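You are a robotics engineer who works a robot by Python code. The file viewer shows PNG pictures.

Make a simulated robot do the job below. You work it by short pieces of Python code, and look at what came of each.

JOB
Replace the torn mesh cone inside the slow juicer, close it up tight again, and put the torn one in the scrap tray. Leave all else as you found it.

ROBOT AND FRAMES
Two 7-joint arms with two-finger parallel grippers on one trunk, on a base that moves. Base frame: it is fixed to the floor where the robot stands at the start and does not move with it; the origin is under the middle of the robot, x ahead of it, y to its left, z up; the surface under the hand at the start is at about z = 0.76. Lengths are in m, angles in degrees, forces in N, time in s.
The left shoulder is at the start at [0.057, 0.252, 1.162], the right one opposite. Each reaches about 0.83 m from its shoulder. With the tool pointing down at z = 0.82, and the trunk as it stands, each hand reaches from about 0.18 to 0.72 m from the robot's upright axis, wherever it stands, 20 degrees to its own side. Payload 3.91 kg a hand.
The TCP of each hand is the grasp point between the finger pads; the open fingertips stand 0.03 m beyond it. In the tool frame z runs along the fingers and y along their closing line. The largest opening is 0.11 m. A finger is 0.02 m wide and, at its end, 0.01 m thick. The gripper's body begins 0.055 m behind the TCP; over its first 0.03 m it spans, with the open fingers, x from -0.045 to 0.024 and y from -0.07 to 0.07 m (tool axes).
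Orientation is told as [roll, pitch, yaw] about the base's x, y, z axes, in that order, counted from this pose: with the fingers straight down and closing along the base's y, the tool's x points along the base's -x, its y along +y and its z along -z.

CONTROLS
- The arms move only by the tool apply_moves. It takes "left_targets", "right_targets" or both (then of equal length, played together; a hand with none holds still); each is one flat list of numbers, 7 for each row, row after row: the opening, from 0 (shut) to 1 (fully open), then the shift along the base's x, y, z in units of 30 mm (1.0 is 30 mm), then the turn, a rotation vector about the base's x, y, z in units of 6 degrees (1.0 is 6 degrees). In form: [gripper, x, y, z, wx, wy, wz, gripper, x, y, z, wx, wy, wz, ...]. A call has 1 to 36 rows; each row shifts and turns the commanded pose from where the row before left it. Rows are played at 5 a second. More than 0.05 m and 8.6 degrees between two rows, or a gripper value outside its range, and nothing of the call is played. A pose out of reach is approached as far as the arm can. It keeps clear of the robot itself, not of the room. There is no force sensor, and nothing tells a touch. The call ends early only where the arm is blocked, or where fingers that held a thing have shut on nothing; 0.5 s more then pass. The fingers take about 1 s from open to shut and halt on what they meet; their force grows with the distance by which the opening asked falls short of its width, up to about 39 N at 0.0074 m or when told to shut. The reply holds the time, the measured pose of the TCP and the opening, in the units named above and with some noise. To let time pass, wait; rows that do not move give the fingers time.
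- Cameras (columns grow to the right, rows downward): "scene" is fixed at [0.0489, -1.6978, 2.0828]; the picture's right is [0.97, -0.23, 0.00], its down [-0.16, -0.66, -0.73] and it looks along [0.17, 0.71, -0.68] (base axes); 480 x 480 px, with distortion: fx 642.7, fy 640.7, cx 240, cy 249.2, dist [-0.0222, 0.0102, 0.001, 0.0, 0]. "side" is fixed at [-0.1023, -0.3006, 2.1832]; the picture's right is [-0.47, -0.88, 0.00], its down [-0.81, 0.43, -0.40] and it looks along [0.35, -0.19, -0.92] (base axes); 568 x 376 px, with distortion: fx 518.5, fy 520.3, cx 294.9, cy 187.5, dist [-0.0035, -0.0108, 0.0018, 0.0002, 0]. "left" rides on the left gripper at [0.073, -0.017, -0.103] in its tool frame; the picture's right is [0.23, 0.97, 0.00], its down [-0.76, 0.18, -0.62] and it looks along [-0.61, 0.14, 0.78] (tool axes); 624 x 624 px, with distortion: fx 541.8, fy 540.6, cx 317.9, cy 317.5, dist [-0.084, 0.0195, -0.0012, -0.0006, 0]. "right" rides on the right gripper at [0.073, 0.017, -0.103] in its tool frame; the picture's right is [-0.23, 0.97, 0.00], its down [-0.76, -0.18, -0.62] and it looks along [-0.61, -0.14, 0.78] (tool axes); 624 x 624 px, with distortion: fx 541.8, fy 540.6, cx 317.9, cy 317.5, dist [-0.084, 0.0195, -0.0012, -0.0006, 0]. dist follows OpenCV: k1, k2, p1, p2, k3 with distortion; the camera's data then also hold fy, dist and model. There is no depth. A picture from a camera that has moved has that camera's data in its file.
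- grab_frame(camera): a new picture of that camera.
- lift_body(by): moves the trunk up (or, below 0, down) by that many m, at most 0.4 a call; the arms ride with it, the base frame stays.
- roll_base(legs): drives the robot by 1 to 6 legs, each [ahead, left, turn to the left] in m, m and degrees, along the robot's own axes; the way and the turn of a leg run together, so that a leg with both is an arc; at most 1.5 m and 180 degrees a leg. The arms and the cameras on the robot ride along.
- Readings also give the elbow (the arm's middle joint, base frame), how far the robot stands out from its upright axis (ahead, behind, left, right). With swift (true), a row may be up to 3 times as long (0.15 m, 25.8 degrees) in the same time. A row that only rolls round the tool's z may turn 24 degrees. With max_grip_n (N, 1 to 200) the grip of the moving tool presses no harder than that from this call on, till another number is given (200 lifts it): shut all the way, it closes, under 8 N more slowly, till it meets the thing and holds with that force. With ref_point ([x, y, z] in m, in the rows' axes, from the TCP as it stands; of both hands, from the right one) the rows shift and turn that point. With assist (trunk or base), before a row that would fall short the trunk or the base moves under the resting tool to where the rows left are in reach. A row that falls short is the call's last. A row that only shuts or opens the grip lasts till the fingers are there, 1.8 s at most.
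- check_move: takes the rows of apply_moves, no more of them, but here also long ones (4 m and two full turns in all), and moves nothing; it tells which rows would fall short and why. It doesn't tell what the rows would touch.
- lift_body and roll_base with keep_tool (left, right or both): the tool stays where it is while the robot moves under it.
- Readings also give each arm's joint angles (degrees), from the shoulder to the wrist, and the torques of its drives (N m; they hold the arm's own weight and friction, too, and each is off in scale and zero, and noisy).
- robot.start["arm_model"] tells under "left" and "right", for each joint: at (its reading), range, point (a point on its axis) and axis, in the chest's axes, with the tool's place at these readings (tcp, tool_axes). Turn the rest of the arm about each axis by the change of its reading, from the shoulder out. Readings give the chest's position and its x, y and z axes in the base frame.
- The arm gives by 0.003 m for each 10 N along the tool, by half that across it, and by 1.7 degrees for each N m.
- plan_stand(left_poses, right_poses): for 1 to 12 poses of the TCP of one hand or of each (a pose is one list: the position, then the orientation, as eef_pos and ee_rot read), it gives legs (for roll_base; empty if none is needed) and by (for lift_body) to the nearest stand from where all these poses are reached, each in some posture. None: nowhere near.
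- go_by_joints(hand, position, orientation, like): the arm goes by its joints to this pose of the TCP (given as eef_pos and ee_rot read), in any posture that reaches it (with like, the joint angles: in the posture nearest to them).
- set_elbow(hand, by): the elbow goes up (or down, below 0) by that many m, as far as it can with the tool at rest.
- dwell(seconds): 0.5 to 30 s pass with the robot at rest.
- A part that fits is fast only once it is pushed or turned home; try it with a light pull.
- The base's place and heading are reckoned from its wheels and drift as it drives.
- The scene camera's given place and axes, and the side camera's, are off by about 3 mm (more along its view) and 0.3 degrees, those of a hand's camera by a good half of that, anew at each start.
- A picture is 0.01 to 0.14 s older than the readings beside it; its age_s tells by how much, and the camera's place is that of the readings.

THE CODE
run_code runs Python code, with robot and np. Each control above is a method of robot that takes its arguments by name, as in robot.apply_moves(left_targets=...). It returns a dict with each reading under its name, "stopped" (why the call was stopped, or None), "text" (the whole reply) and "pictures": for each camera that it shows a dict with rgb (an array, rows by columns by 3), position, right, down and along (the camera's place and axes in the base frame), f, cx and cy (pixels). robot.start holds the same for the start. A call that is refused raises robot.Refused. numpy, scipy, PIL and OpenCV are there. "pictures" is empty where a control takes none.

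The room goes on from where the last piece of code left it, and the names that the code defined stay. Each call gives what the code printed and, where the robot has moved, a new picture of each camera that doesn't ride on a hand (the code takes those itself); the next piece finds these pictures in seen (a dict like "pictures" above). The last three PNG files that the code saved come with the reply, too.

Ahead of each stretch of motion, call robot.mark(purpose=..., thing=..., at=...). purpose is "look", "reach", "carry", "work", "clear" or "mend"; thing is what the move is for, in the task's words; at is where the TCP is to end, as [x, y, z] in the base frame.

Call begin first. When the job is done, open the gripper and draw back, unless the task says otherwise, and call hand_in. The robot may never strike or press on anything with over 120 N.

Request:
begin()

```text
The code runs in /workdir/runs/start0.
time: 0.0
left_eef_pos: [0.4577, -0.0282, 1.0894]
left_ee_rot: [0.0, -0.1, 0.1]
left_opening: 0.1098
left_joint angles: [123.6, 7.7, -81.2, 88.3, -81.0, 100.2, -97.8]
left_joint torques: [11.93, 0.41, 10.1, 1.12, 0.19, 0.15, -0.24]
left_elbow: [0.3852, 0.2672, 1.2205]
right_eef_pos: [0.305, -0.4293, 1.1127]
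right_ee_rot: [0.1, 0.0, -0.2]
right_opening: 0.1098
right_joint angles: [6.7, 87.5, 48.1, 127.9, 107.9, -115.2, 40.6]
right_joint torques: [5.48, 11.62, 6.12, -1.21, 0.12, -0.07, -0.11]
right_elbow: [0.079, -0.582, 1.1652]
trunk travel left (down, up): [-0.423, 0.091]
robot x, y, heading: [0.0016, -0.0017, -0.1]
stands out: [0.502, 0.281, 0.329, 0.654]
chest position: [0.0395, 0.0001, 1.1704]
chest axes: [[0.9115, 0.0, -0.4112], [0.0, 1.0, 0.0], [0.4112, 0.0, 0.9115]]
at 0 s; pictures: scene, side
```

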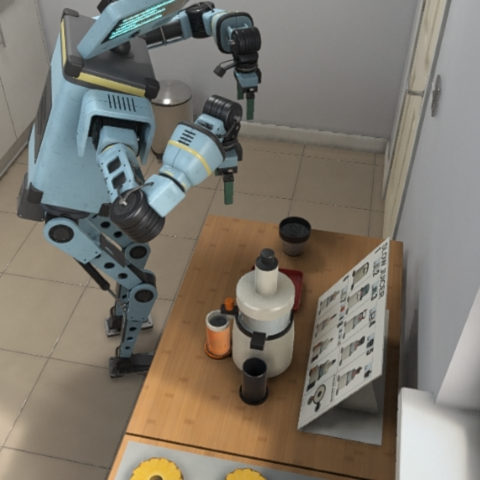

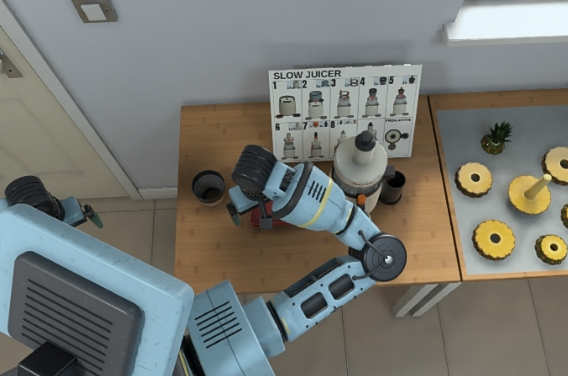

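```python
from PIL import Image
import cv2
print(robot.start.keys())
print(robot.start['arm_model'])
def save(p,name,s=1,crop=None):
    im=Image.fromarray(np.asarray(p['rgb']).astype(np.uint8))
    if crop: im=im.crop(crop)
    if s!=1: im=im.resize((int(im.width*s),int(im.height*s)),Image.LANCZOS)
    im.save(name)
P={}
for c in ['scene','side','left','right']:
    r=robot.grab_frame(camera=c); P[c]=r['pictures'][c]
    print(c,{k:v for k,v in P[c].items() if k!='rgb'})
save(P['left'],'l.png',1.5);save(P['right'],'r.png',1.5);save(P['scene'],'s.png',4,(170,200,420,450))
```

```text
dict_keys(['stopped', 'text', 'time', 'left_eef_pos', 'left_ee_rot', 'left_opening', 'left_joint angles', 'left_joint torques', 'left_elbow', 'right_eef_pos', 'right_ee_rot', 'right_opening', 'right_joint angles', 'right_joint torques', 'right_elbow', 'trunk travel left (down, up)', 'robot x, y, heading', 'stands out', 'chest position', 'chest axes', 'pictures', 'arm_model'])
{'left': {'at': [123.59, 7.71, -81.24, 88.3, -80.95, 100.15, -97.82], 'range': [[-66.0, 170.0], [-23.0, 147.0], [-147.0, 147.0], [2.0, 144.0], [-164.0, 164.0], [-115.0, 115.0], [-172.0, 172.0]], 'point': [[0.02, 0.182, 0.0], [0.02, 0.252, 0.0], [0.1024, 0.2654, 0.0547], [0.2955, 0.2673, 0.1884], [0.3252, 0.1763, 0.226], [0.3358, -0.0273, 0.2712], [0.3585, -0.0273, 0.2211]], 'axis': [[0.0, -1.0, 0.0], [-0.5532, 0.0, 0.833], [-0.8255, -0.1342, -0.5482], [0.5638, -0.1509, -0.812], [-0.0508, 0.975, -0.2165], [0.9028, 0.1375, 0.4075], [-0.4115, 0.0002, 0.9114]], 'slides': [False, False, False, False, False, False, False], 'tcp': [0.414, -0.0274, 0.098], 'tool_axes': [[-0.9114, -0.0015, -0.4115], [-0.0013, 1.0, -0.0007], [0.4115, -0.0002, -0.9114]]}, 'right': {'at': [6.65, 87.52, 48.14, 127.94, 107.95, -115.17, 40.63], 'range':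 [[-66.0, 170.0], [-23.0, 147.0], [-147.0, 147.0], [2.0, 144.0], [-164.0, 164.0], [-115.0, 115.0], [-172.0, 172.0]], 'point': [[0.02, -0.182, 0.0], [0.02, -0.252, 0.0], [0.0205, -0.3517, -0.0043], [0.039, -0.5855, 0.0102], [0.0941, -0.5518, 0.0901], [0.1885, -0.4288, 0.2301], [0.2111, -0.4288, 0.18]], 'axis': [[0.0, -1.0, 0.0], [-0.9933, 0.0, -0.1158], [0.005, -0.9991, -0.043], [-0.817, -0.0289, 0.576], [0.4517, 0.5888, 0.6703], [0.5928, -0.7595, 0.2678], [0.4114, -0.0003, -0.9115]], 'slides': [False, False, False, False, False, False, False], 'tcp': [0.2667, -0.4289, 0.0569], 'tool_axes': [[-0.9115, 0.001, -0.4114], [0.001, 1.0, 0.0001], [0.4114, -0.0003, -0.9115]]}}
scene {'position': array([ 0.0489, -1.6978,  2.0828]), 'right': array([ 0.9735, -0.2286,  0.    ]), 'down': array([-0.156 , -0.6645, -0.7308]), 'along': array([ 0.1671,  0.7115, -0.6826]), 'f': 642.7, 'cx': 240.0, 'cy': 249.2, 'fy': 640.7, 'dist': array([-0.0222,  0.0102,  0.001 ,  0.    ,  0.    ]), 'model': 'radial', 'age_s': 0.044}
side {'position': array([-0.1023, -0.3006,  2.1832]), 'right': array([-0.4665, -0.8845,  0.    ]), 'down': array([-0.8111,  0.4278, -0.3989]), 'along': array([ 0.3528, -0.1861, -0.917 ]), 'f': 518.5, 'cx': 294.9, 'cy': 187.5, 'fy': 520.3, 'dist': array([-0.0035, -0.0108,  0.0018,  0.0002,  0.    ]), 'model': 'radial', 'age_s': 0.04}
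left {'position': array([ 0.3841, -0.0453,  1.1914]), 'right': array([-2.287e-01,  9.735e-01,  2.000e-04]), 'down': array([0.762 , 0.179 , 0.6223]), 'along': array([ 0.6058,  0.1425, -0.7827]), 'f': 541.8, 'cx': 317.9, 'cy': 317.5, 'fy': 540.6, 'dist': array([-0.084 ,  0.0195, -0.0012, -0.0006,  0.    ]), 'model': 'radial', 'age_s': 0.03}
right {'position': array([ 0.2331, -0.4125,  1.2158]), 'right': array([2.284e-01, 9.735e-01, 4.000e-04]), 'down': array([ 0.7609, -0.1787,  0.6237]), 'along': array([ 0.6072, -0.1422, -0.7817]), 'f': 541.8, 'cx': 317.9, 'cy': 317.5, 'fy': 540.6, 'dist': array([-0.084 ,  0.0195, -0.0012, -0.0006,  0.    ]), 'model': 'radial', 'age_s': 0.048}
at 0 s; pictures: l.png, r.png, s.png
```

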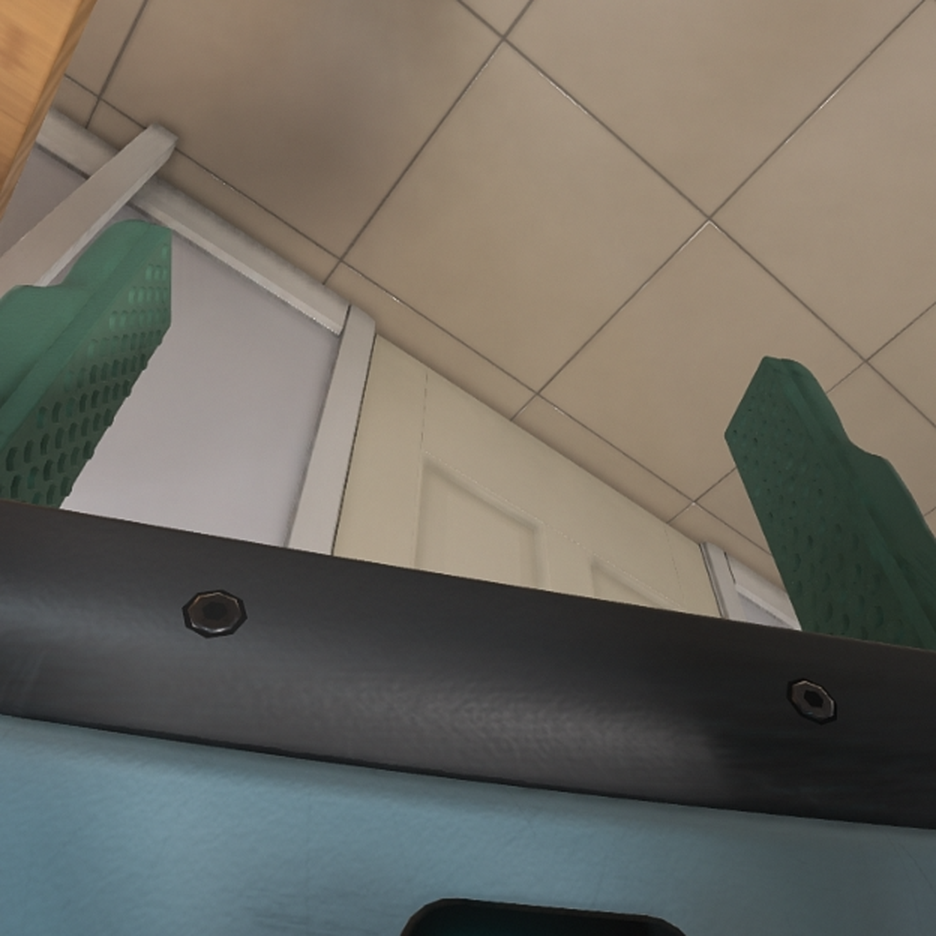

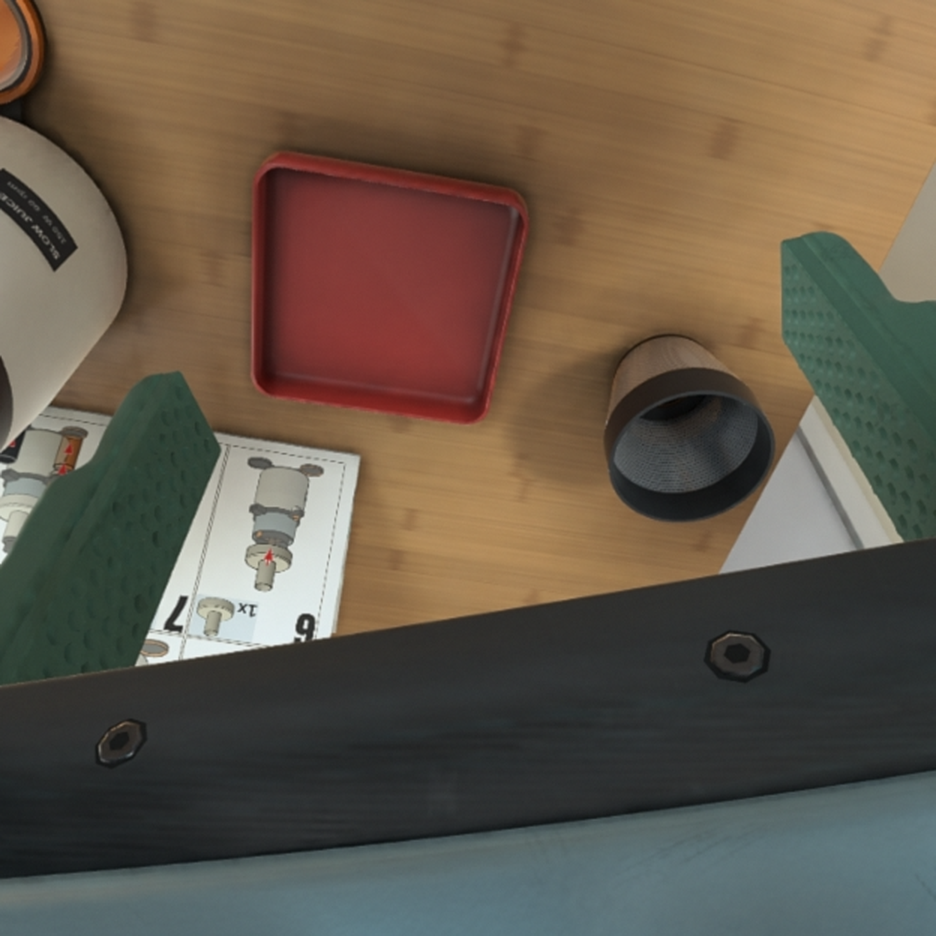

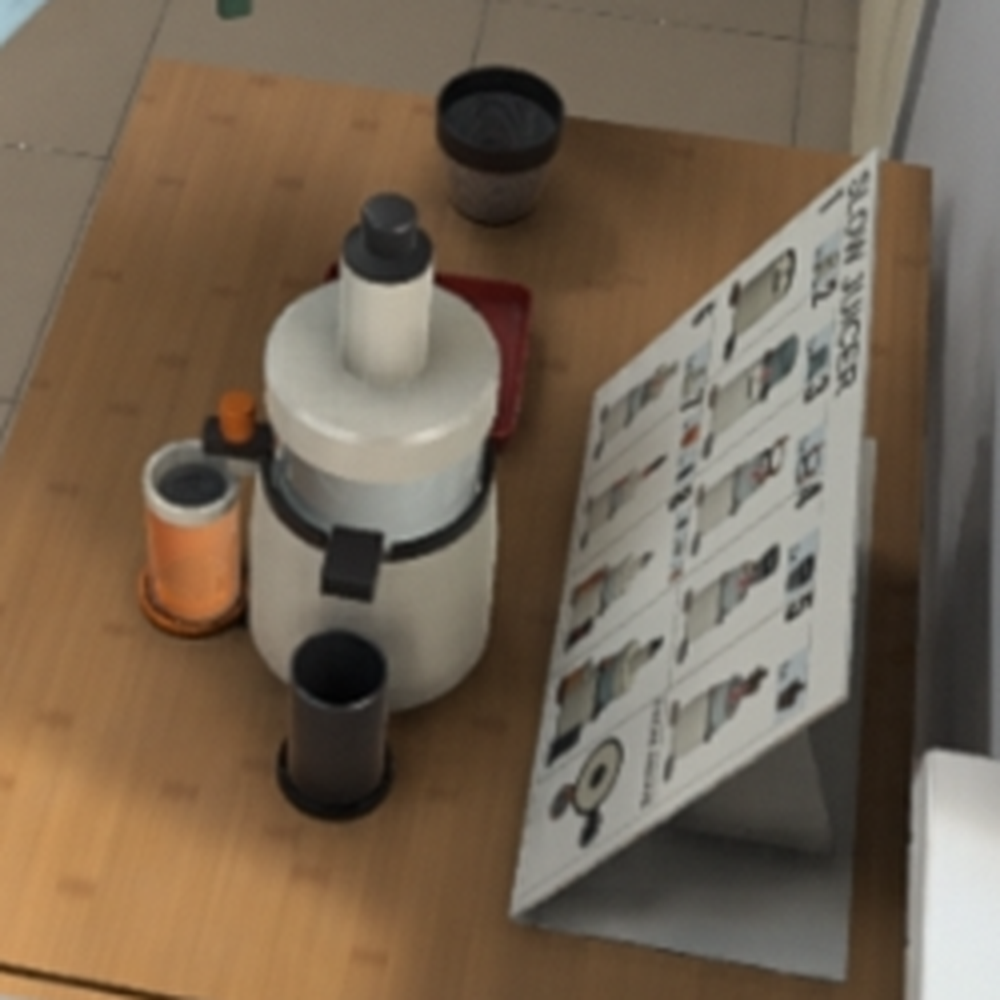

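```python
def K(p): return np.array([[p['f'],0,p['cx']],[0,p.get('fy',p['f']),p['cy']],[0,0,1.]])
def Rc(p): return np.array([p['right'],p['down'],p['along']],float)
def ray(p,u,v):
    x=cv2.undistortPoints(np.array([[[u,v]]],float),K(p),np.array(p['dist'],float))[0,0]
    d=Rc(p).T@np.array([x[0],x[1],1]); return np.array(p['position'],float),d/np.linalg.norm(d)
def hit(p,u,v,z):
    o,d=ray(p,u,v); return o+d*(z-o[2])/d[2]
def proj(p,X):
    X=np.atleast_2d(np.array(X,float)); c=(X-np.array(p['position']))@Rc(p).T
    return cv2.projectPoints(c,np.zeros(3),np.zeros(3),K(p),np.array(p['dist'],float))[0][:,0]
def tri(obs):
    A=np.zeros((3,3));b=np.zeros(3);rs=[]
    for p,u,v in obs:
        o,d=ray(p,u,v);M=np.eye(3)-np.outer(d,d);A+=M;b+=M@o;rs.append((o,M))
    X=np.linalg.solve(A,b); return X,[round(float(np.linalg.norm(M@(X-o))),4) for o,M in rs]
np.set_printoptions(precision=4,suppress=True)
def avg(c,n=8):
    ps=[robot.grab_frame(camera=c)['pictures'][c] for i in range(n)]
    p=dict(ps[-1]); p['rgb']=np.mean([q['rgb'].astype(float) for q in ps],0).round().astype(np.uint8)
    for k in ['position','right','down','along']: p[k]=np.mean([q[k] for q in ps],0)
    return p
P0={c:avg(c) for c in ['scene','side','right']}
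save(P0['side'],'a.png',6,(260,55,430,225))
save(P0['side'],'b.png',4,(170,90,470,320))
save(P0['right'],'c.png',4,(0,250,260,470))
```

```text
at 0 s; pictures: a.png, b.png, c.png
```

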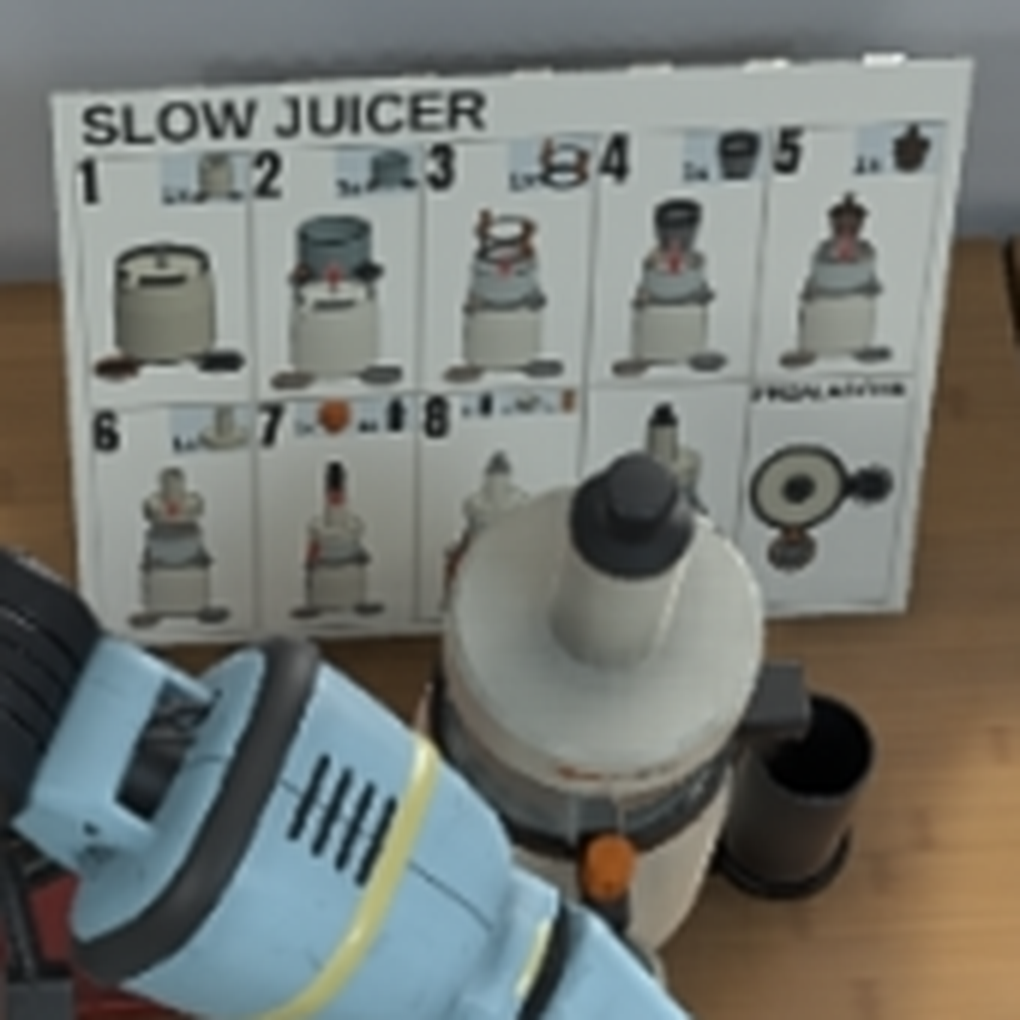

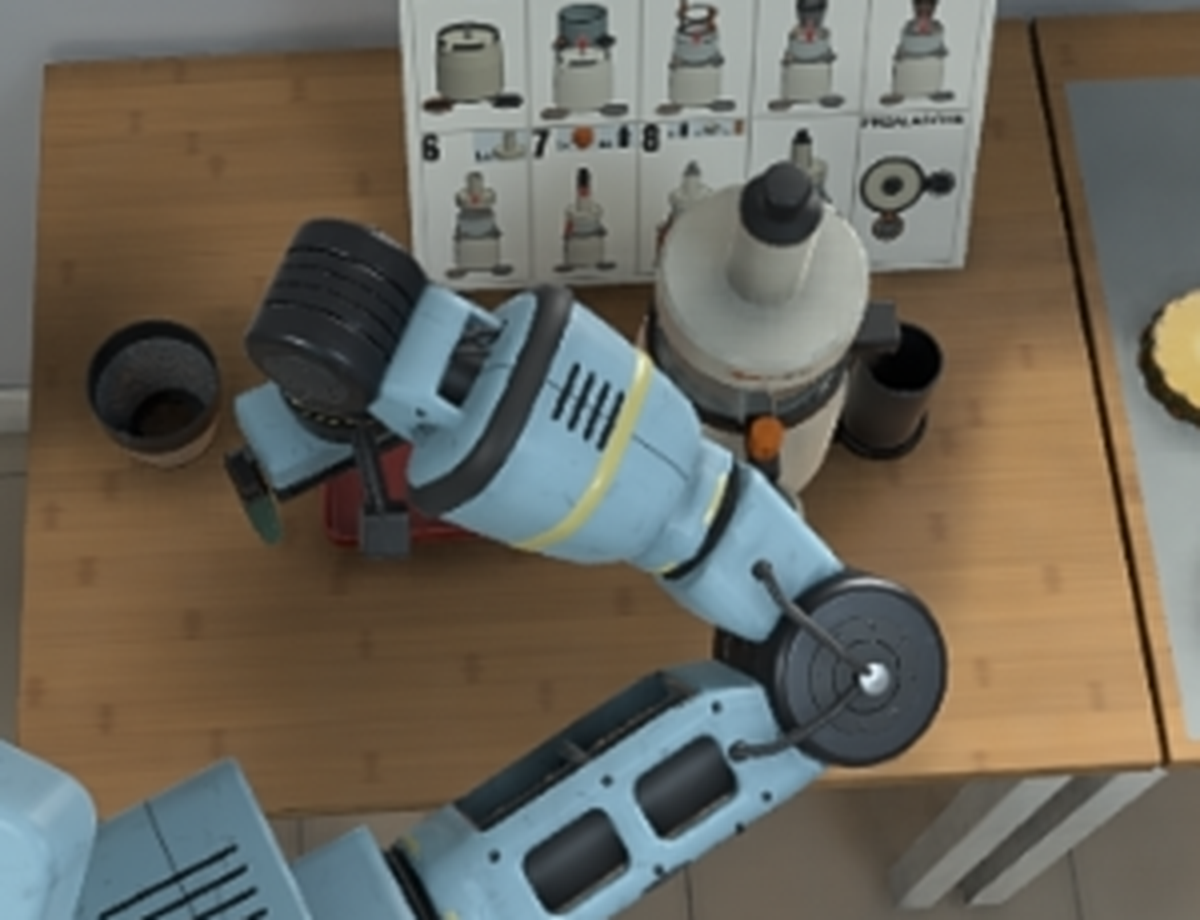

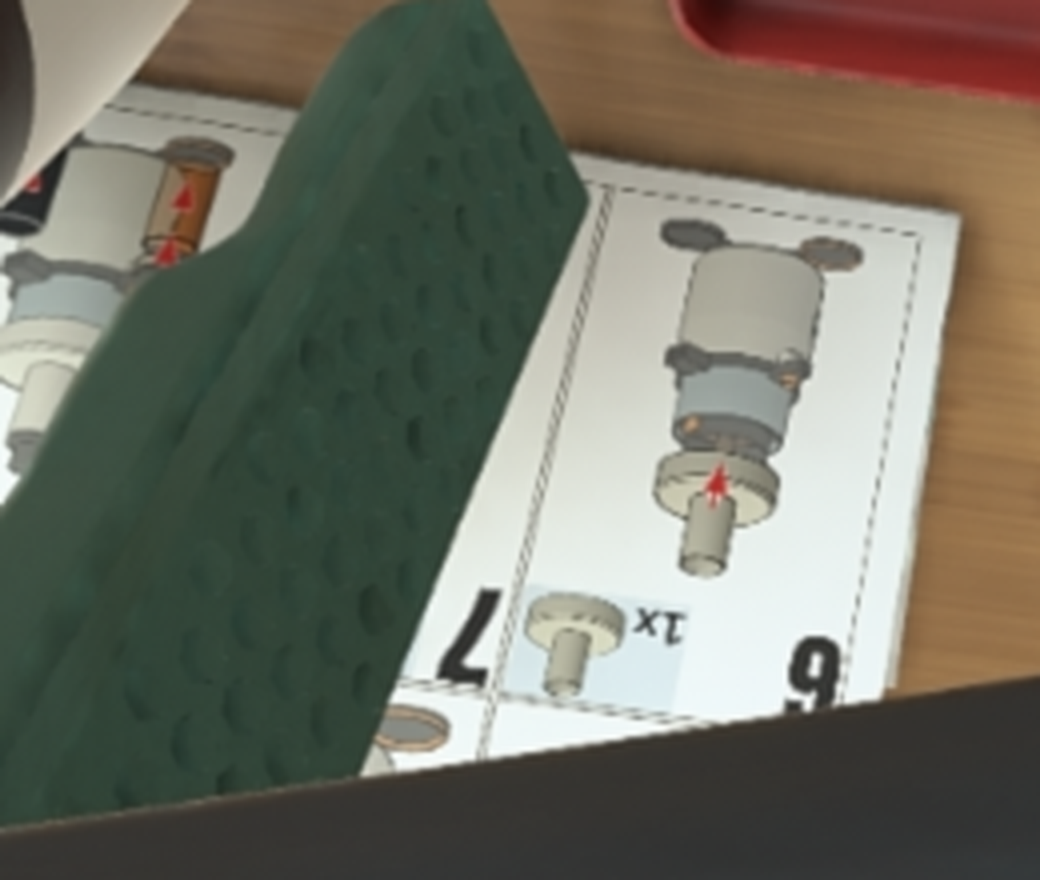

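```python
sc,sd,rt=P0['scene'],P0['side'],P0['right']
def S(x,y): return (sc,170+x/4-.5,200+y/4-.5)
def A(x,y): return (sd,260+x/6-.5,55+y/6-.5)
def B(x,y): return (sd,170+x/4-.5,90+y/4-.5)
def Rr(x,y): return (rt,x/1.5-.5,y/1.5-.5)
print('pusher top',tri([S(390,213),A(641,483)]))
print('plug top',tri([S(237,402),A(609,857)]))
print('cone top',tri([S(500,107),B(153,380),Rr(691,455)]))
print('pulp cup top',tri([S(340,667),A(812,745)]))
print('lid top c',tri([S(383,360),A(607,625)]))
print('table corner near-left',tri([S(153,60),B(17,815)]), hit(*S(153,60),0.76))
print('table corner far-left',tri([S(932,167),B(46,65)]))
print('chart TL',tri([S(877,148),A(52,93)]))
print('chart TR',tri([S(846,697),A(973,58)]))
print('chart BR',tri([S(511,915),A(906,609)]))
print('chart BL',tri([S(597,390),Rr(360,455)]))
for x,y in [(270,153),(528,192),(485,425),(252,392)]: print('tray',hit(*Rr(x,y),0.78))
print('tray corner',tri([S(531,283),Rr(485,423)]))
for x,y in [(1033,20),(1165,765),(260,815),(46,65)]: print('table',hit(*B(x,y),0.76))
print('juice cup',hit(*S(195,598),0.77), hit(*S(335,775),0.77))
save(sc,'a.png',8,(195,235,315,410)); save(sd,'b.png',10,(320,120,420,220))
```

```text
pusher top (array([ 0.3408, -0.7238,  1.1263]), [0.0032, 0.0032])
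plug top (array([ 0.2628, -0.687 ,  0.9549]), [0.0041, 0.0041])
cone top (array([ 0.5279, -0.3582,  0.8545]), [0.0013, 0.0028, 0.0016])
pulp cup top (array([ 0.2925, -0.8262,  0.8684]), [0.0047, 0.0047])
lid top c (array([ 0.3395, -0.7231,  1.009 ]), [0.0023, 0.0023])
table corner near-left (array([ 0.3122, -0.1495,  0.7729]), [0.0052, 0.0052]) [ 0.3095 -0.1364  0.76  ]
table corner far-left (array([ 0.8658, -0.3987,  0.762 ]), [0.0016, 0.0016])
chart TL (array([ 0.6789, -0.6325,  1.0252]), [0.003, 0.003])
chart TR (array([ 0.5034, -1.0123,  1.0217]), [0.0032, 0.0032])
chart BR (array([ 0.3648, -0.9486,  0.7694]), [0.0045, 0.0045])
chart BL (array([ 0.5399, -0.5679,  0.7702]), [0.0017, 0.0017])
tray [ 0.3336 -0.5483  0.78  ]
tray [ 0.3859 -0.4202  0.78  ]
tray [ 0.5304 -0.4771  0.78  ]
tray [ 0.4712 -0.6158  0.78  ]
tray corner (array([ 0.5195, -0.4755,  0.7904]), [0.0019, 0.0019])
table [ 0.5347 -1.1246  0.76  ]
table [-0.0181 -0.8656  0.76  ]
table [ 0.2434 -0.2952  0.76  ]
table [ 0.8691 -0.3988  0.76  ]
juice cup [ 0.23   -0.6829  0.77  ] [ 0.2846 -0.834   0.77  ]
at 0 s; pictures: a.png, b.png
```

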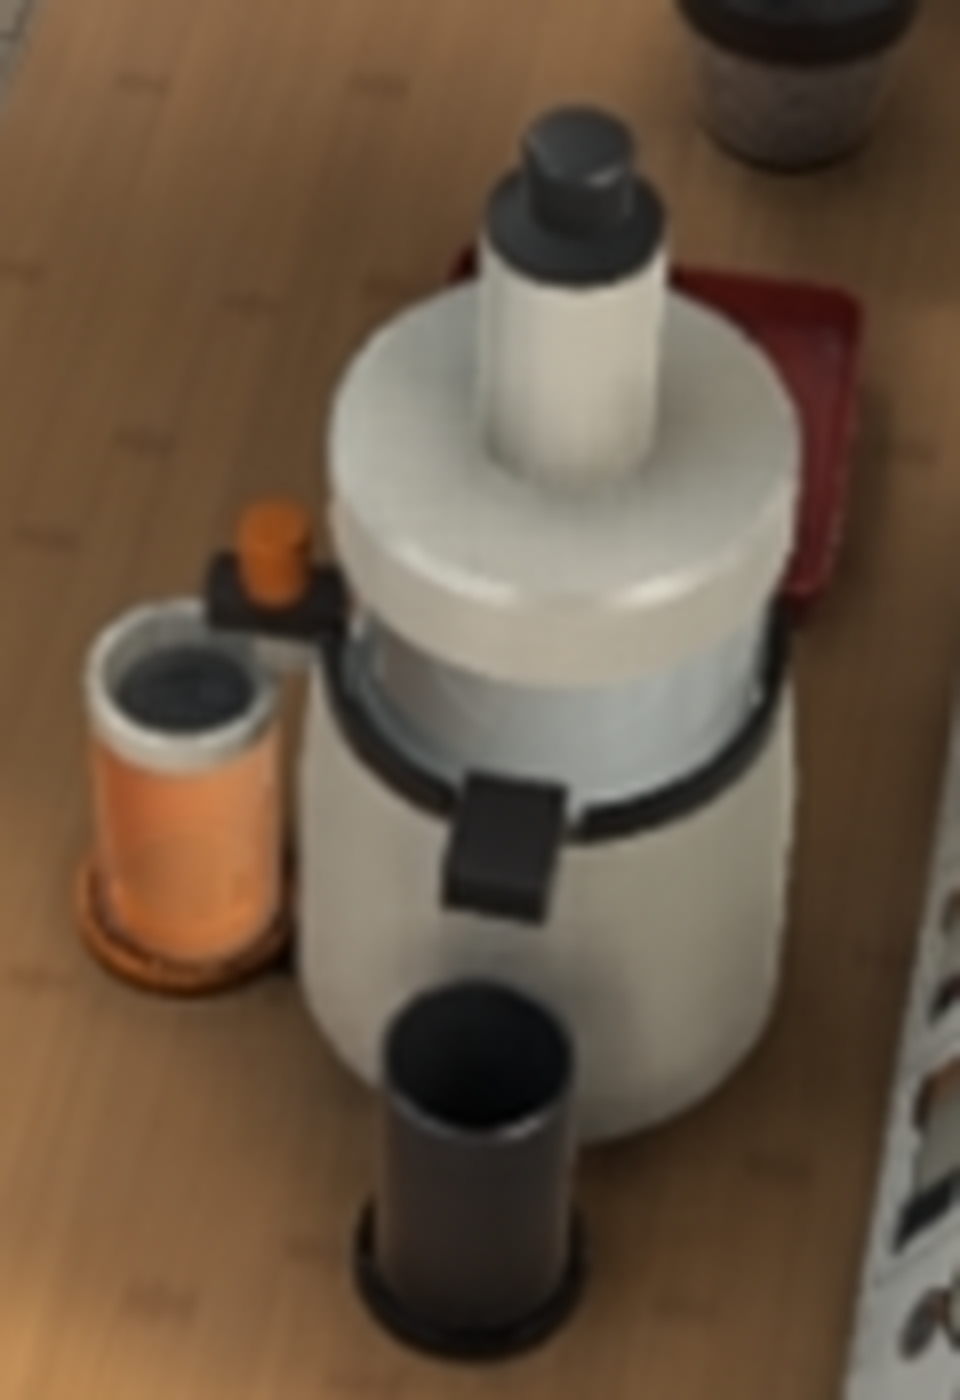

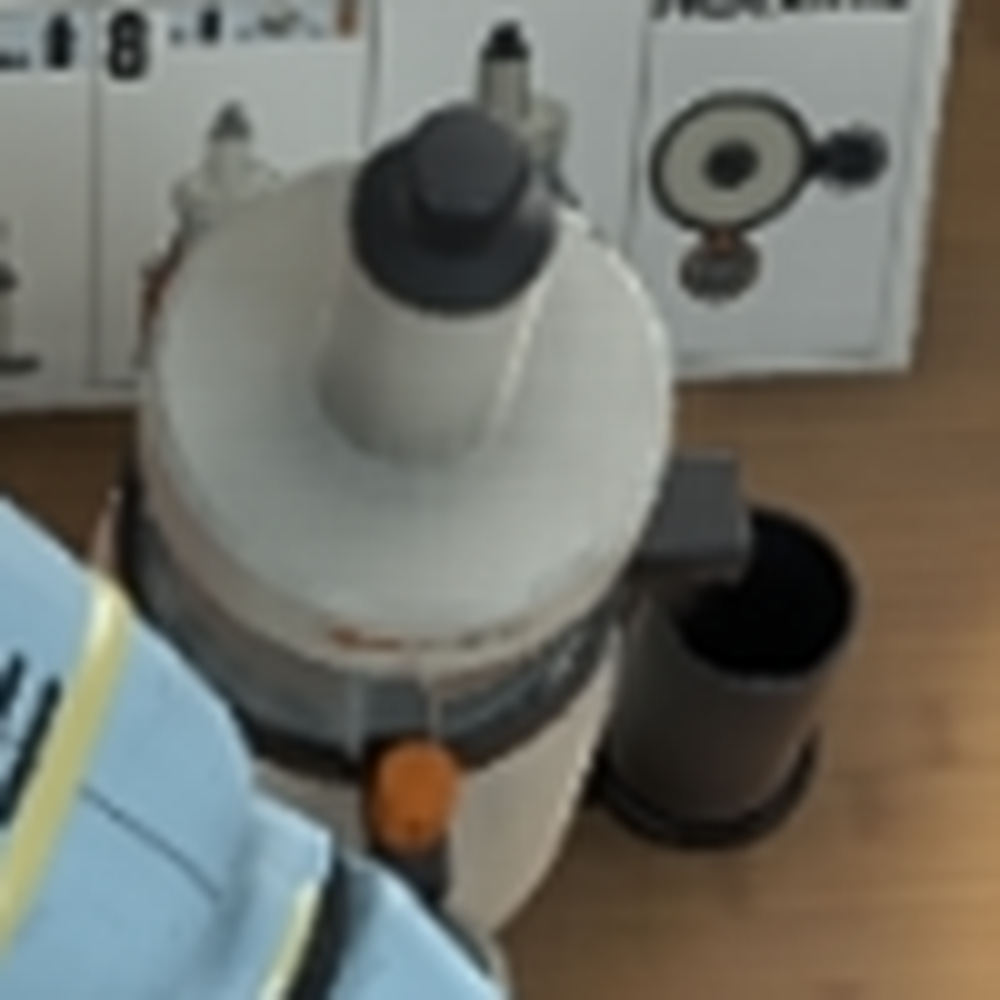

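```python
from scipy.spatial.transform import Rotation as Rot, Slerp
from scipy.optimize import least_squares
R0=np.diag([-1.,1,-1])
def Rw(rpy): return Rot.from_euler('xyz',rpy,degrees=True)
U=np.array([np.cos(np.radians(-24.7)),np.sin(np.radians(-24.7)),0]);V=np.array([-U[1],U[0],0]);Z=np.array([0,0,1.])
def T(u,v,z): return u*U+v*V+z*Z
def uv(p): p=np.array(p); return np.array([p@U,p@V,p[2]])
cmd={'right':[np.array([0.305,-0.4293,1.1127]),Rw([0,0,0]),1.0],'left':[np.array([0.4577,-0.0282,1.0894]),Rw([0,0,0]),1.0]}
def longrows(wps,hand='right'):
    p,R,g=cmd[hand]; rows=[]
    for q,rpy in wps:
        q=np.array(q,float);Q=Rw(rpy); rows+=[g,*((q-p)/0.03),*(np.degrees((Q*R.inv()).as_rotvec())/6)];p,R=q,Q
    return [float(x) for x in rows]
def chk(wps,hand='right'):
    r=robot.check_move(**{hand+'_targets':longrows(wps,hand)}); print(r['text']); return r
J=np.array([0.340,-0.7235,0]);print(uv(J))
chk([(T(0.51,-0.48,1.19),[0,0,-35]),(J+1.19*Z,[0,0,-35]),(J+1.08*Z,[0,0,-35]),(J+1.08*Z,[0,0,55]),(J+1.16*Z,[0,0,55]),(T(0.44,-0.3,1.15),[0,0,55]),(T(0.44,-0.3,0.86),[0,0,55])])
print(robot.plan_stand(right_poses=[[*(J+1.2*Z),0,0,-35],[*(J+0.98*Z),0,0,-35],[*T(0.44,-0.3,0.85),0,0,0],[*T(0.44,-0.3,1.15),0,0,0],[0.528,-0.358,0.85,0,0,0]])['text'])
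```

```text
[ 0.6112 -0.5152  0.    ]
right hand would fall short: row 1, 2, 3 (row 1: joint 1, 6 at its end (1 is at the shoulder); short by 0.188 m and 28.0 degrees; another posture of the arm reaches the last pose; with assist the robot looks for a place from which the rows are in reach)
legs: [[0.0, -0.075, 0.0]]
by: 0.0
at 0 s; pictures: scene, side
```

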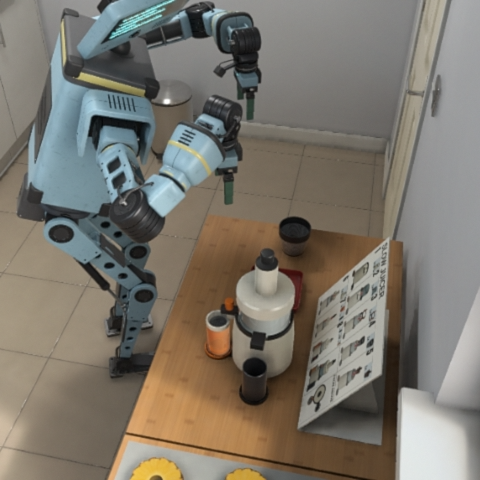

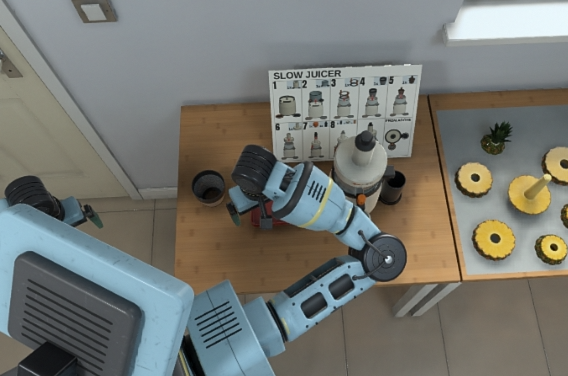

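```python
AM=robot.start['arm_model']
def rodr(a,t):
    Kx=np.array([[0,-a[2],a[1]],[a[2],0,-a[0]],[-a[1],a[0],0]]);return np.eye(3)+np.sin(t)*Kx+(1-np.cos(t))*Kx@Kx
MM={h:{k:np.array(v,float) for k,v in AM[h].items()} for h in AM}
for h in MM: MM[h]['axis']/=np.linalg.norm(MM[h]['axis'],axis=1)[:,None]
def fk(h,q,chest):
    m=MM[h];R=chest[1].copy();t=chest[0].copy();pts=[];axs=[]
    for i in range(7):
        pts.append(R@m['point'][i]+t);axs.append(R@m['axis'][i])
        Q=rodr(m['axis'][i],np.radians(q[i]-m['at'][i])); t=t+R@(m['point'][i]-Q@m['point'][i]);R=R@Q
    return R@m['tcp']+t,R@m['tool_axes'].T,np.array(pts),np.array(axs)
def chest_of(r): return (np.array(r['chest position'],float),np.array(r['chest axes'],float).T)
ch0=chest_of(robot.start)
print(fk('right',robot.start['right_joint angles'],ch0)[:3])
def ik(h,p,Rt,chest,q0,n=60):
    lo,hi=MM[h]['range'].T;q=np.clip(np.array(q0,float),lo,hi)
    for it in range(n):
        x,R,pts,axs=fk(h,q,chest)
        e=np.r_[p-x,0.3*Rot.from_matrix(Rt@R.T).as_rotvec()]
        if np.linalg.norm(e)<2e-4: return q,True
        Jm=np.r_[np.cross(axs,x-pts).T,0.3*axs.T]
        for k in range(3):
            dq=np.degrees(Jm.T@np.linalg.solve(Jm@Jm.T+1e-4*np.eye(6),e))
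            bad=((q<=lo)&(dq<0))|((q>=hi)&(dq>0))
            if not bad.any():break
            Jm[:,bad]=0
        s=np.abs(dq).max(); 
        if s>20:dq*=20/s
        q=np.clip(q+dq,lo,hi)
    return q,False
rng=np.random.default_rng(0)
def sols(h,p,rpy,chest,n=30,q0=None,sp=40):
    out=[];lo,hi=MM[h]['range'].T
    for i in range(n):
        s=rng.uniform(lo,hi) if q0 is None else np.array(q0)+rng.normal(0,sp,7)
        q,ok=ik(h,np.array(p,float),Rw(rpy).as_matrix()@R0,chest,s)
        if ok: out.append((np.minimum(q-lo,hi-q)[:6].min(),q))
    out.sort(key=lambda a:-a[0]);return out
def chest_at(x,y,hd,dz=0,pitch=24.3):
    Rz=Rw([0,0,hd]).as_matrix(); return (np.array([x,y,0])+Rz@np.array([0.0395,0,1.1704+dz]),Rz@Rw([0,pitch,0]).as_matrix())
qr=robot.start['right_joint angles']
import time;t0=time.time()
for nm,ch in [('now',ch0),('up',chest_at(0,0,0,0.09)),('up,upright',chest_at(0,0,0,0.09,10)),('up,turn',chest_at(0,0,-25,0.09)),('up,turn,side',chest_at(-0.06,-0.14,-25,0.09))]:
    print(nm)
    for p in [J+1.19*Z,J+1.08*Z,J+0.98*Z,T(0.44,-0.3,1.12),T(0.44,-0.3,0.85),[0.528,-0.358,0.85]]:
        s=sols('right',p,[0,0,-25],ch,16,qr)
        print('  ',np.round(p,2),len(s),(round(s[0][0]),s[0][1].round()) if s else None)
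print(time.time()-t0)
```

```text
(array([ 0.3061, -0.4291,  1.1126]), array([[-1.    ,  0.0015,  0.0005],
       [ 0.0015,  1.    , -0.0005],
       [-0.0005, -0.0006, -1.    ]]), array([[ 0.0577, -0.1819,  1.1622],
       [ 0.0577, -0.2519,  1.1622],
       [ 0.0564, -0.3516,  1.158 ],
       [ 0.0792, -0.5854,  1.1636],
       [ 0.1623, -0.5518,  1.2138],
       [ 0.306 , -0.429 ,  1.3027],
       [ 0.306 , -0.429 ,  1.2477]]))
now
   [ 0.34 -0.72  1.19] 16 (13, array([  22.,  116.,    1.,   57.,  113., -102.,   -5.]))
   [ 0.34 -0.72  1.08] 16 (20, array([ 37., 104., -13.,  70., 102., -95.,   2.]))
   [ 0.34 -0.72  0.98] 16 (38, array([ 24., 109., -27.,  73., 117., -71.,  -1.]))
   [ 0.27 -0.46  1.12] 16 (15, array([ 65., 119., -26., 129., 118., -91.,  48.]))
   [ 0.27 -0.46  0.85] 16 (13, array([-31.,  70.,  37., 131.,  69., -83.,  52.]))
   [ 0.53 -0.36  0.85] 16 (14, array([-51., 133.,  45.,  89., 103., -56.,  59.]))
up
   [ 0.34 -0.72  1.19] 16 (12, array([  37.,   99.,   -3.,   68.,   95., -103.,    2.]))
   [ 0.34 -0.72  1.08] 16 (31, array([ 47.,  99., -32.,  73., 101., -84.,   3.]))
   [ 0.34 -0.72  0.98] 16 (45, array([ 30.,  95., -29.,  71., 103., -70.,   2.]))
   [ 0.27 -0.46  1.12] 16 (9, array([ 43., 133., -34., 135., 117., -57.,  41.]))
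   [ 0.27 -0.46  0.85] 16 (22, array([-11.,  56.,  13., 122.,  53., -84.,  44.]))
   [ 0.53 -0.36  0.85] 16 (23, array([ 60.,  39., -37.,  81.,  50., -92.,  46.]))
up,upright
   [ 0.34 -0.72  1.19] 16 (30, array([ 12., 117., -21.,  69., 122., -83.,  -4.]))
   [ 0.34 -0.72  1.08] 16 (36, array([  8., 111., -28.,  74., 120., -70.,  -2.]))
   [ 0.34 -0.72  0.98] 15 (42, array([ 57.,  92., -65.,  71.,  98., -73.,   3.]))
   [ 0.27 -0.46  1.12] 16 (9, array([ -56.,   74.,   82.,  135.,   96., -105.,   55.]))
   [ 0.27 -0.46  0.85] 14 (23, array([-30.,  68.,  10., 121.,  57., -73.,  51.]))
   [ 0.53 -0.36  0.85] 8 (31, array([ 53.,  45., -54.,  81.,  60., -84.,  52.]))
up,turn
   [ 0.34 -0.72  1.19] 16 (13, array([ 141.,   38., -134.,   36.,  124.,  -91.,   -9.]))
   [ 0.34 -0.72  1.08] 16 (12, array([ 102.,   44.,  -54.,   45.,   64., -103.,   -4.]))
   [ 0.34 -0.72  0.98] 16 (22, array([ 91.,  41., -49.,  42.,  60., -93.,  -6.]))
   [ 0.27 -0.46  1.12] 16 (26, array([-36., 121.,  64., 116., 103., -84.,  53.]))
   [ 0.27 -0.46  0.85] 16 (32, array([ 66.,  53., -64., 104.,  60., -83.,  47.]))
   [ 0.53 -0.36  0.85] 8 (24, array([ 86.,   1., -64.,  35.,  54., -81.,  30.]))
up,turn,side
   [ 0.34 -0.72  1.19] 16 (6, array([-40., 141.,  65.,  63., 111., -92.,  20.]))
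   [ 0.34 -0.72  1.08] 16 (10, array([-55., 137.,  74.,  69., 100., -85.,  24.]))
   [ 0.34 -0.72  0.98] 16 (13, array([  83.,   36.,  -45.,   67.,   56., -102.,   18.]))
   [ 0.27 -0.46  1.12] 16 (5, array([-50., 142.,  81., 114., 102., -86.,  75.]))
   [ 0.27 -0.46  0.85] 4 (18, array([ 63.,  30., -61., 103.,  48., -97.,  58.]))
   [ 0.53 -0.36  0.85] 0 None
1.7906310558319092
at 0 s; pictures: none, as the robot has not moved
```

```python
robot.mark(purpose='reach',thing='slow juicer lid',at=[0.34,-0.7235,1.08])
r=robot.lift_body(by=0.085);print(r['text'])
def sync(r,hands=('left','right')):
    for h in hands: cmd[h][0]=np.array(r[h+'_eef_pos'],float);cmd[h][1]=Rw(r[h+'_ee_rot'])
sync(r);last=r
chk([(T(0.51,-0.48,1.19),[0,0,-35]),(J+1.19*Z,[0,0,-35]),(J+1.08*Z,[0,0,-35]),(J+1.08*Z,[0,0,55]),(J+1.16*Z,[0,0,55]),(T(0.44,-0.3,1.15),[0,0,55]),(T(0.44,-0.3,0.86),[0,0,55])])
p1=avg('right',4);save(p1,'a.png',1.6)
```

```text
time: 1.6
left_eef_pos: [0.458, -0.0272, 1.1725]
left_ee_rot: [0.0, -0.1, 0.0]
left_opening: 0.1098
left_joint angles: [106.0, 5.0, -81.4, 76.7, -84.9, 100.7, -107.2]
left_joint torques: [12.88, 0.37, 9.83, 1.69, 0.34, 0.32, -0.14]
left_elbow: [0.3401, 0.2538, 1.303]
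right_eef_pos: [0.3065, -0.4283, 1.1959]
right_ee_rot: [0.1, 0.4, -0.1]
right_opening: 0.1098
right_joint angles: [8.9, 104.7, 14.9, 120.4, 110.6, -95.6, 33.3]
right_joint torques: [6.63, 11.65, 7.05, -1.67, 0.17, -0.13, -0.06]
right_elbow: [0.038, -0.5714, 1.3486]
trunk travel left (down, up): [-0.508, 0.006]
robot x, y, heading: [0.0016, -0.0017, -0.1]
stands out: [0.504, 0.28, 0.318, 0.648]
chest position: [-0.0097, -0.0, 1.2576]
chest axes: [[0.9888, 0.0001, -0.1494], [-0.0001, 1.0, 0.0001], [0.1494, -0.0001, 0.9888]]
every row is in reach
at 2 s; pictures: scene, side, a.png
```

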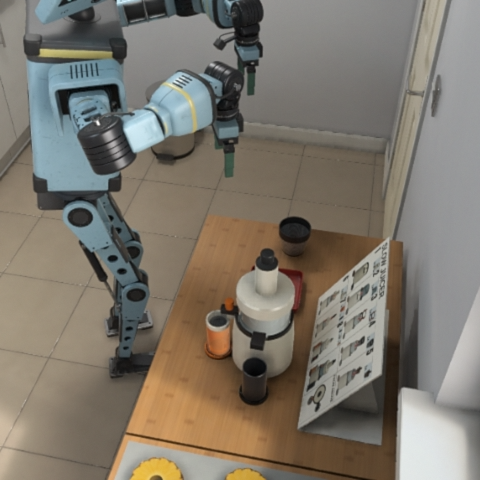

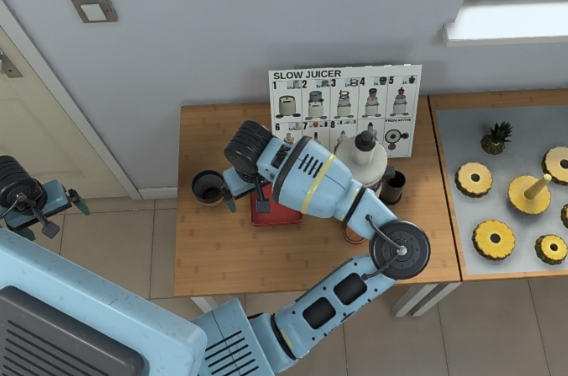

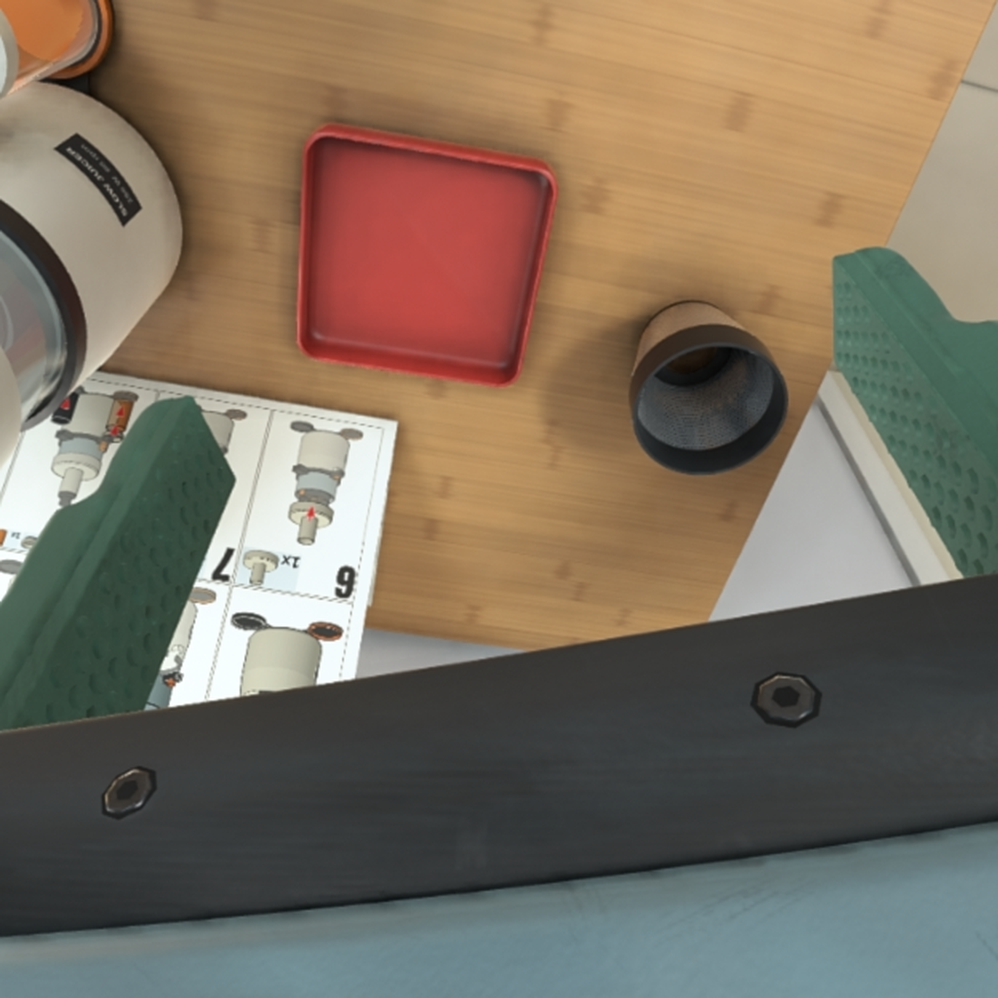

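```python
def plan(wps,hand='right',v=0.2,w=35,g=None,blend=0.02):
    p,R,g0=cmd[hand];Ps=[p];Rs=[R]
    for q,rpy in wps:
        Ps.append(np.array(q,float));Rs.append(Rs[-1] if rpy is None else (rpy if isinstance(rpy,Rot) else Rw(rpy)))
    d=[max(np.linalg.norm(Ps[i+1]-Ps[i])/v,np.degrees((Rs[i+1]*Rs[i].inv()).magnitude())/w,1e-4) for i in range(len(wps))]
    s=np.r_[0,np.cumsum(d)];n=max(1,int(np.ceil(s[-1]/0.2)))
    wts=np.r_[0.5,np.ones(n-1),0.5] if n>1 else np.ones(1)
    ss=np.cumsum(wts)/wts.sum()*s[-1];ss[-1]=s[-1]
    sl=Slerp(s,Rot.concatenate(Rs));Ps=np.array(Ps);rows=[];g1=g0 if g is None else g
    f=lambda t:np.array([np.interp(t,s,Ps[:,k]) for k in range(3)])
    for t in ss:
        b=min(blend/v,t,s[-1]-t)
        q=np.mean([f(t+x) for x in np.linspace(-b,b,7)],0);Q=sl(t)
        rows.append([g0+(g1-g0)*t/s[-1],*((q-p)/0.03),*(np.degrees((Q*R.inv()).as_rotvec())/6)]);p,R=q,Q
    return rows,[p,R,g1]
def show(r,h='right'):
    print('t',r['time'],'stop',r['stopped'],'pos',r[h+'_eef_pos'],'rot',r[h+'_ee_rot'],'open',r[h+'_opening'],'err_mm',((np.array(r[h+'_eef_pos'])-cmd[h][0])*1000).round(1),'\n   q',r[h+'_joint angles'],'tau',r[h+'_joint torques'])
def go(wps,hand='right',v=0.2,w=35,g=None,blend=0.02,quiet=False,**kw):
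    global last
    rows,end=plan(wps,hand,v,w,g,blend)
    assert len(rows)<=36,len(rows)
    fl=[float(x) for rw in rows for x in rw]
    for i in range(0,len(fl),7): fl[i]=min(1,max(0,fl[i]))
    c=robot.check_move(**{hand+'_targets':fl})
    if 'every row is in reach' not in c['text']: raise RuntimeError(c['text'])
    r=robot.apply_moves(**{hand+'_targets':fl},**kw);cmd[hand]=end;last=r
    if not quiet: show(r,hand)
    if r['stopped']: print(r['text']);sync(r,[hand]);raise RuntimeError('stopped')
    return r
def grip(g,hand='right',**kw):
    global last
    r=robot.apply_moves(**{hand+'_targets':[g,0,0,0,0,0,0]},**kw);cmd[hand][2]=g;last=r;show(r,hand);return r
def saveR(p,name,s=1.6,crop=None):
    save(p,name,s,crop);Image.open(name).rotate(180).save(name)
go([(T(0.52,-0.475,1.195),[0,0,-35])])
p2=avg('right',6);saveR(p2,'a.png',2,(0,0,624,460))
```

```text
t 4.5 stop None pos [0.2699, -0.6502, 1.1956] rot [-0.2, -0.2, -34.7] open 0.1098 err_mm [-4.  -1.4  0.6] 
   q [-61.9, 83.0, 96.0, 90.8, 87.5, -115.2, 27.9] tau [5.27, 5.76, 6.81, 1.37, 0.04, -0.11, -0.1]
at 4 s; pictures: scene, side, a.png
```

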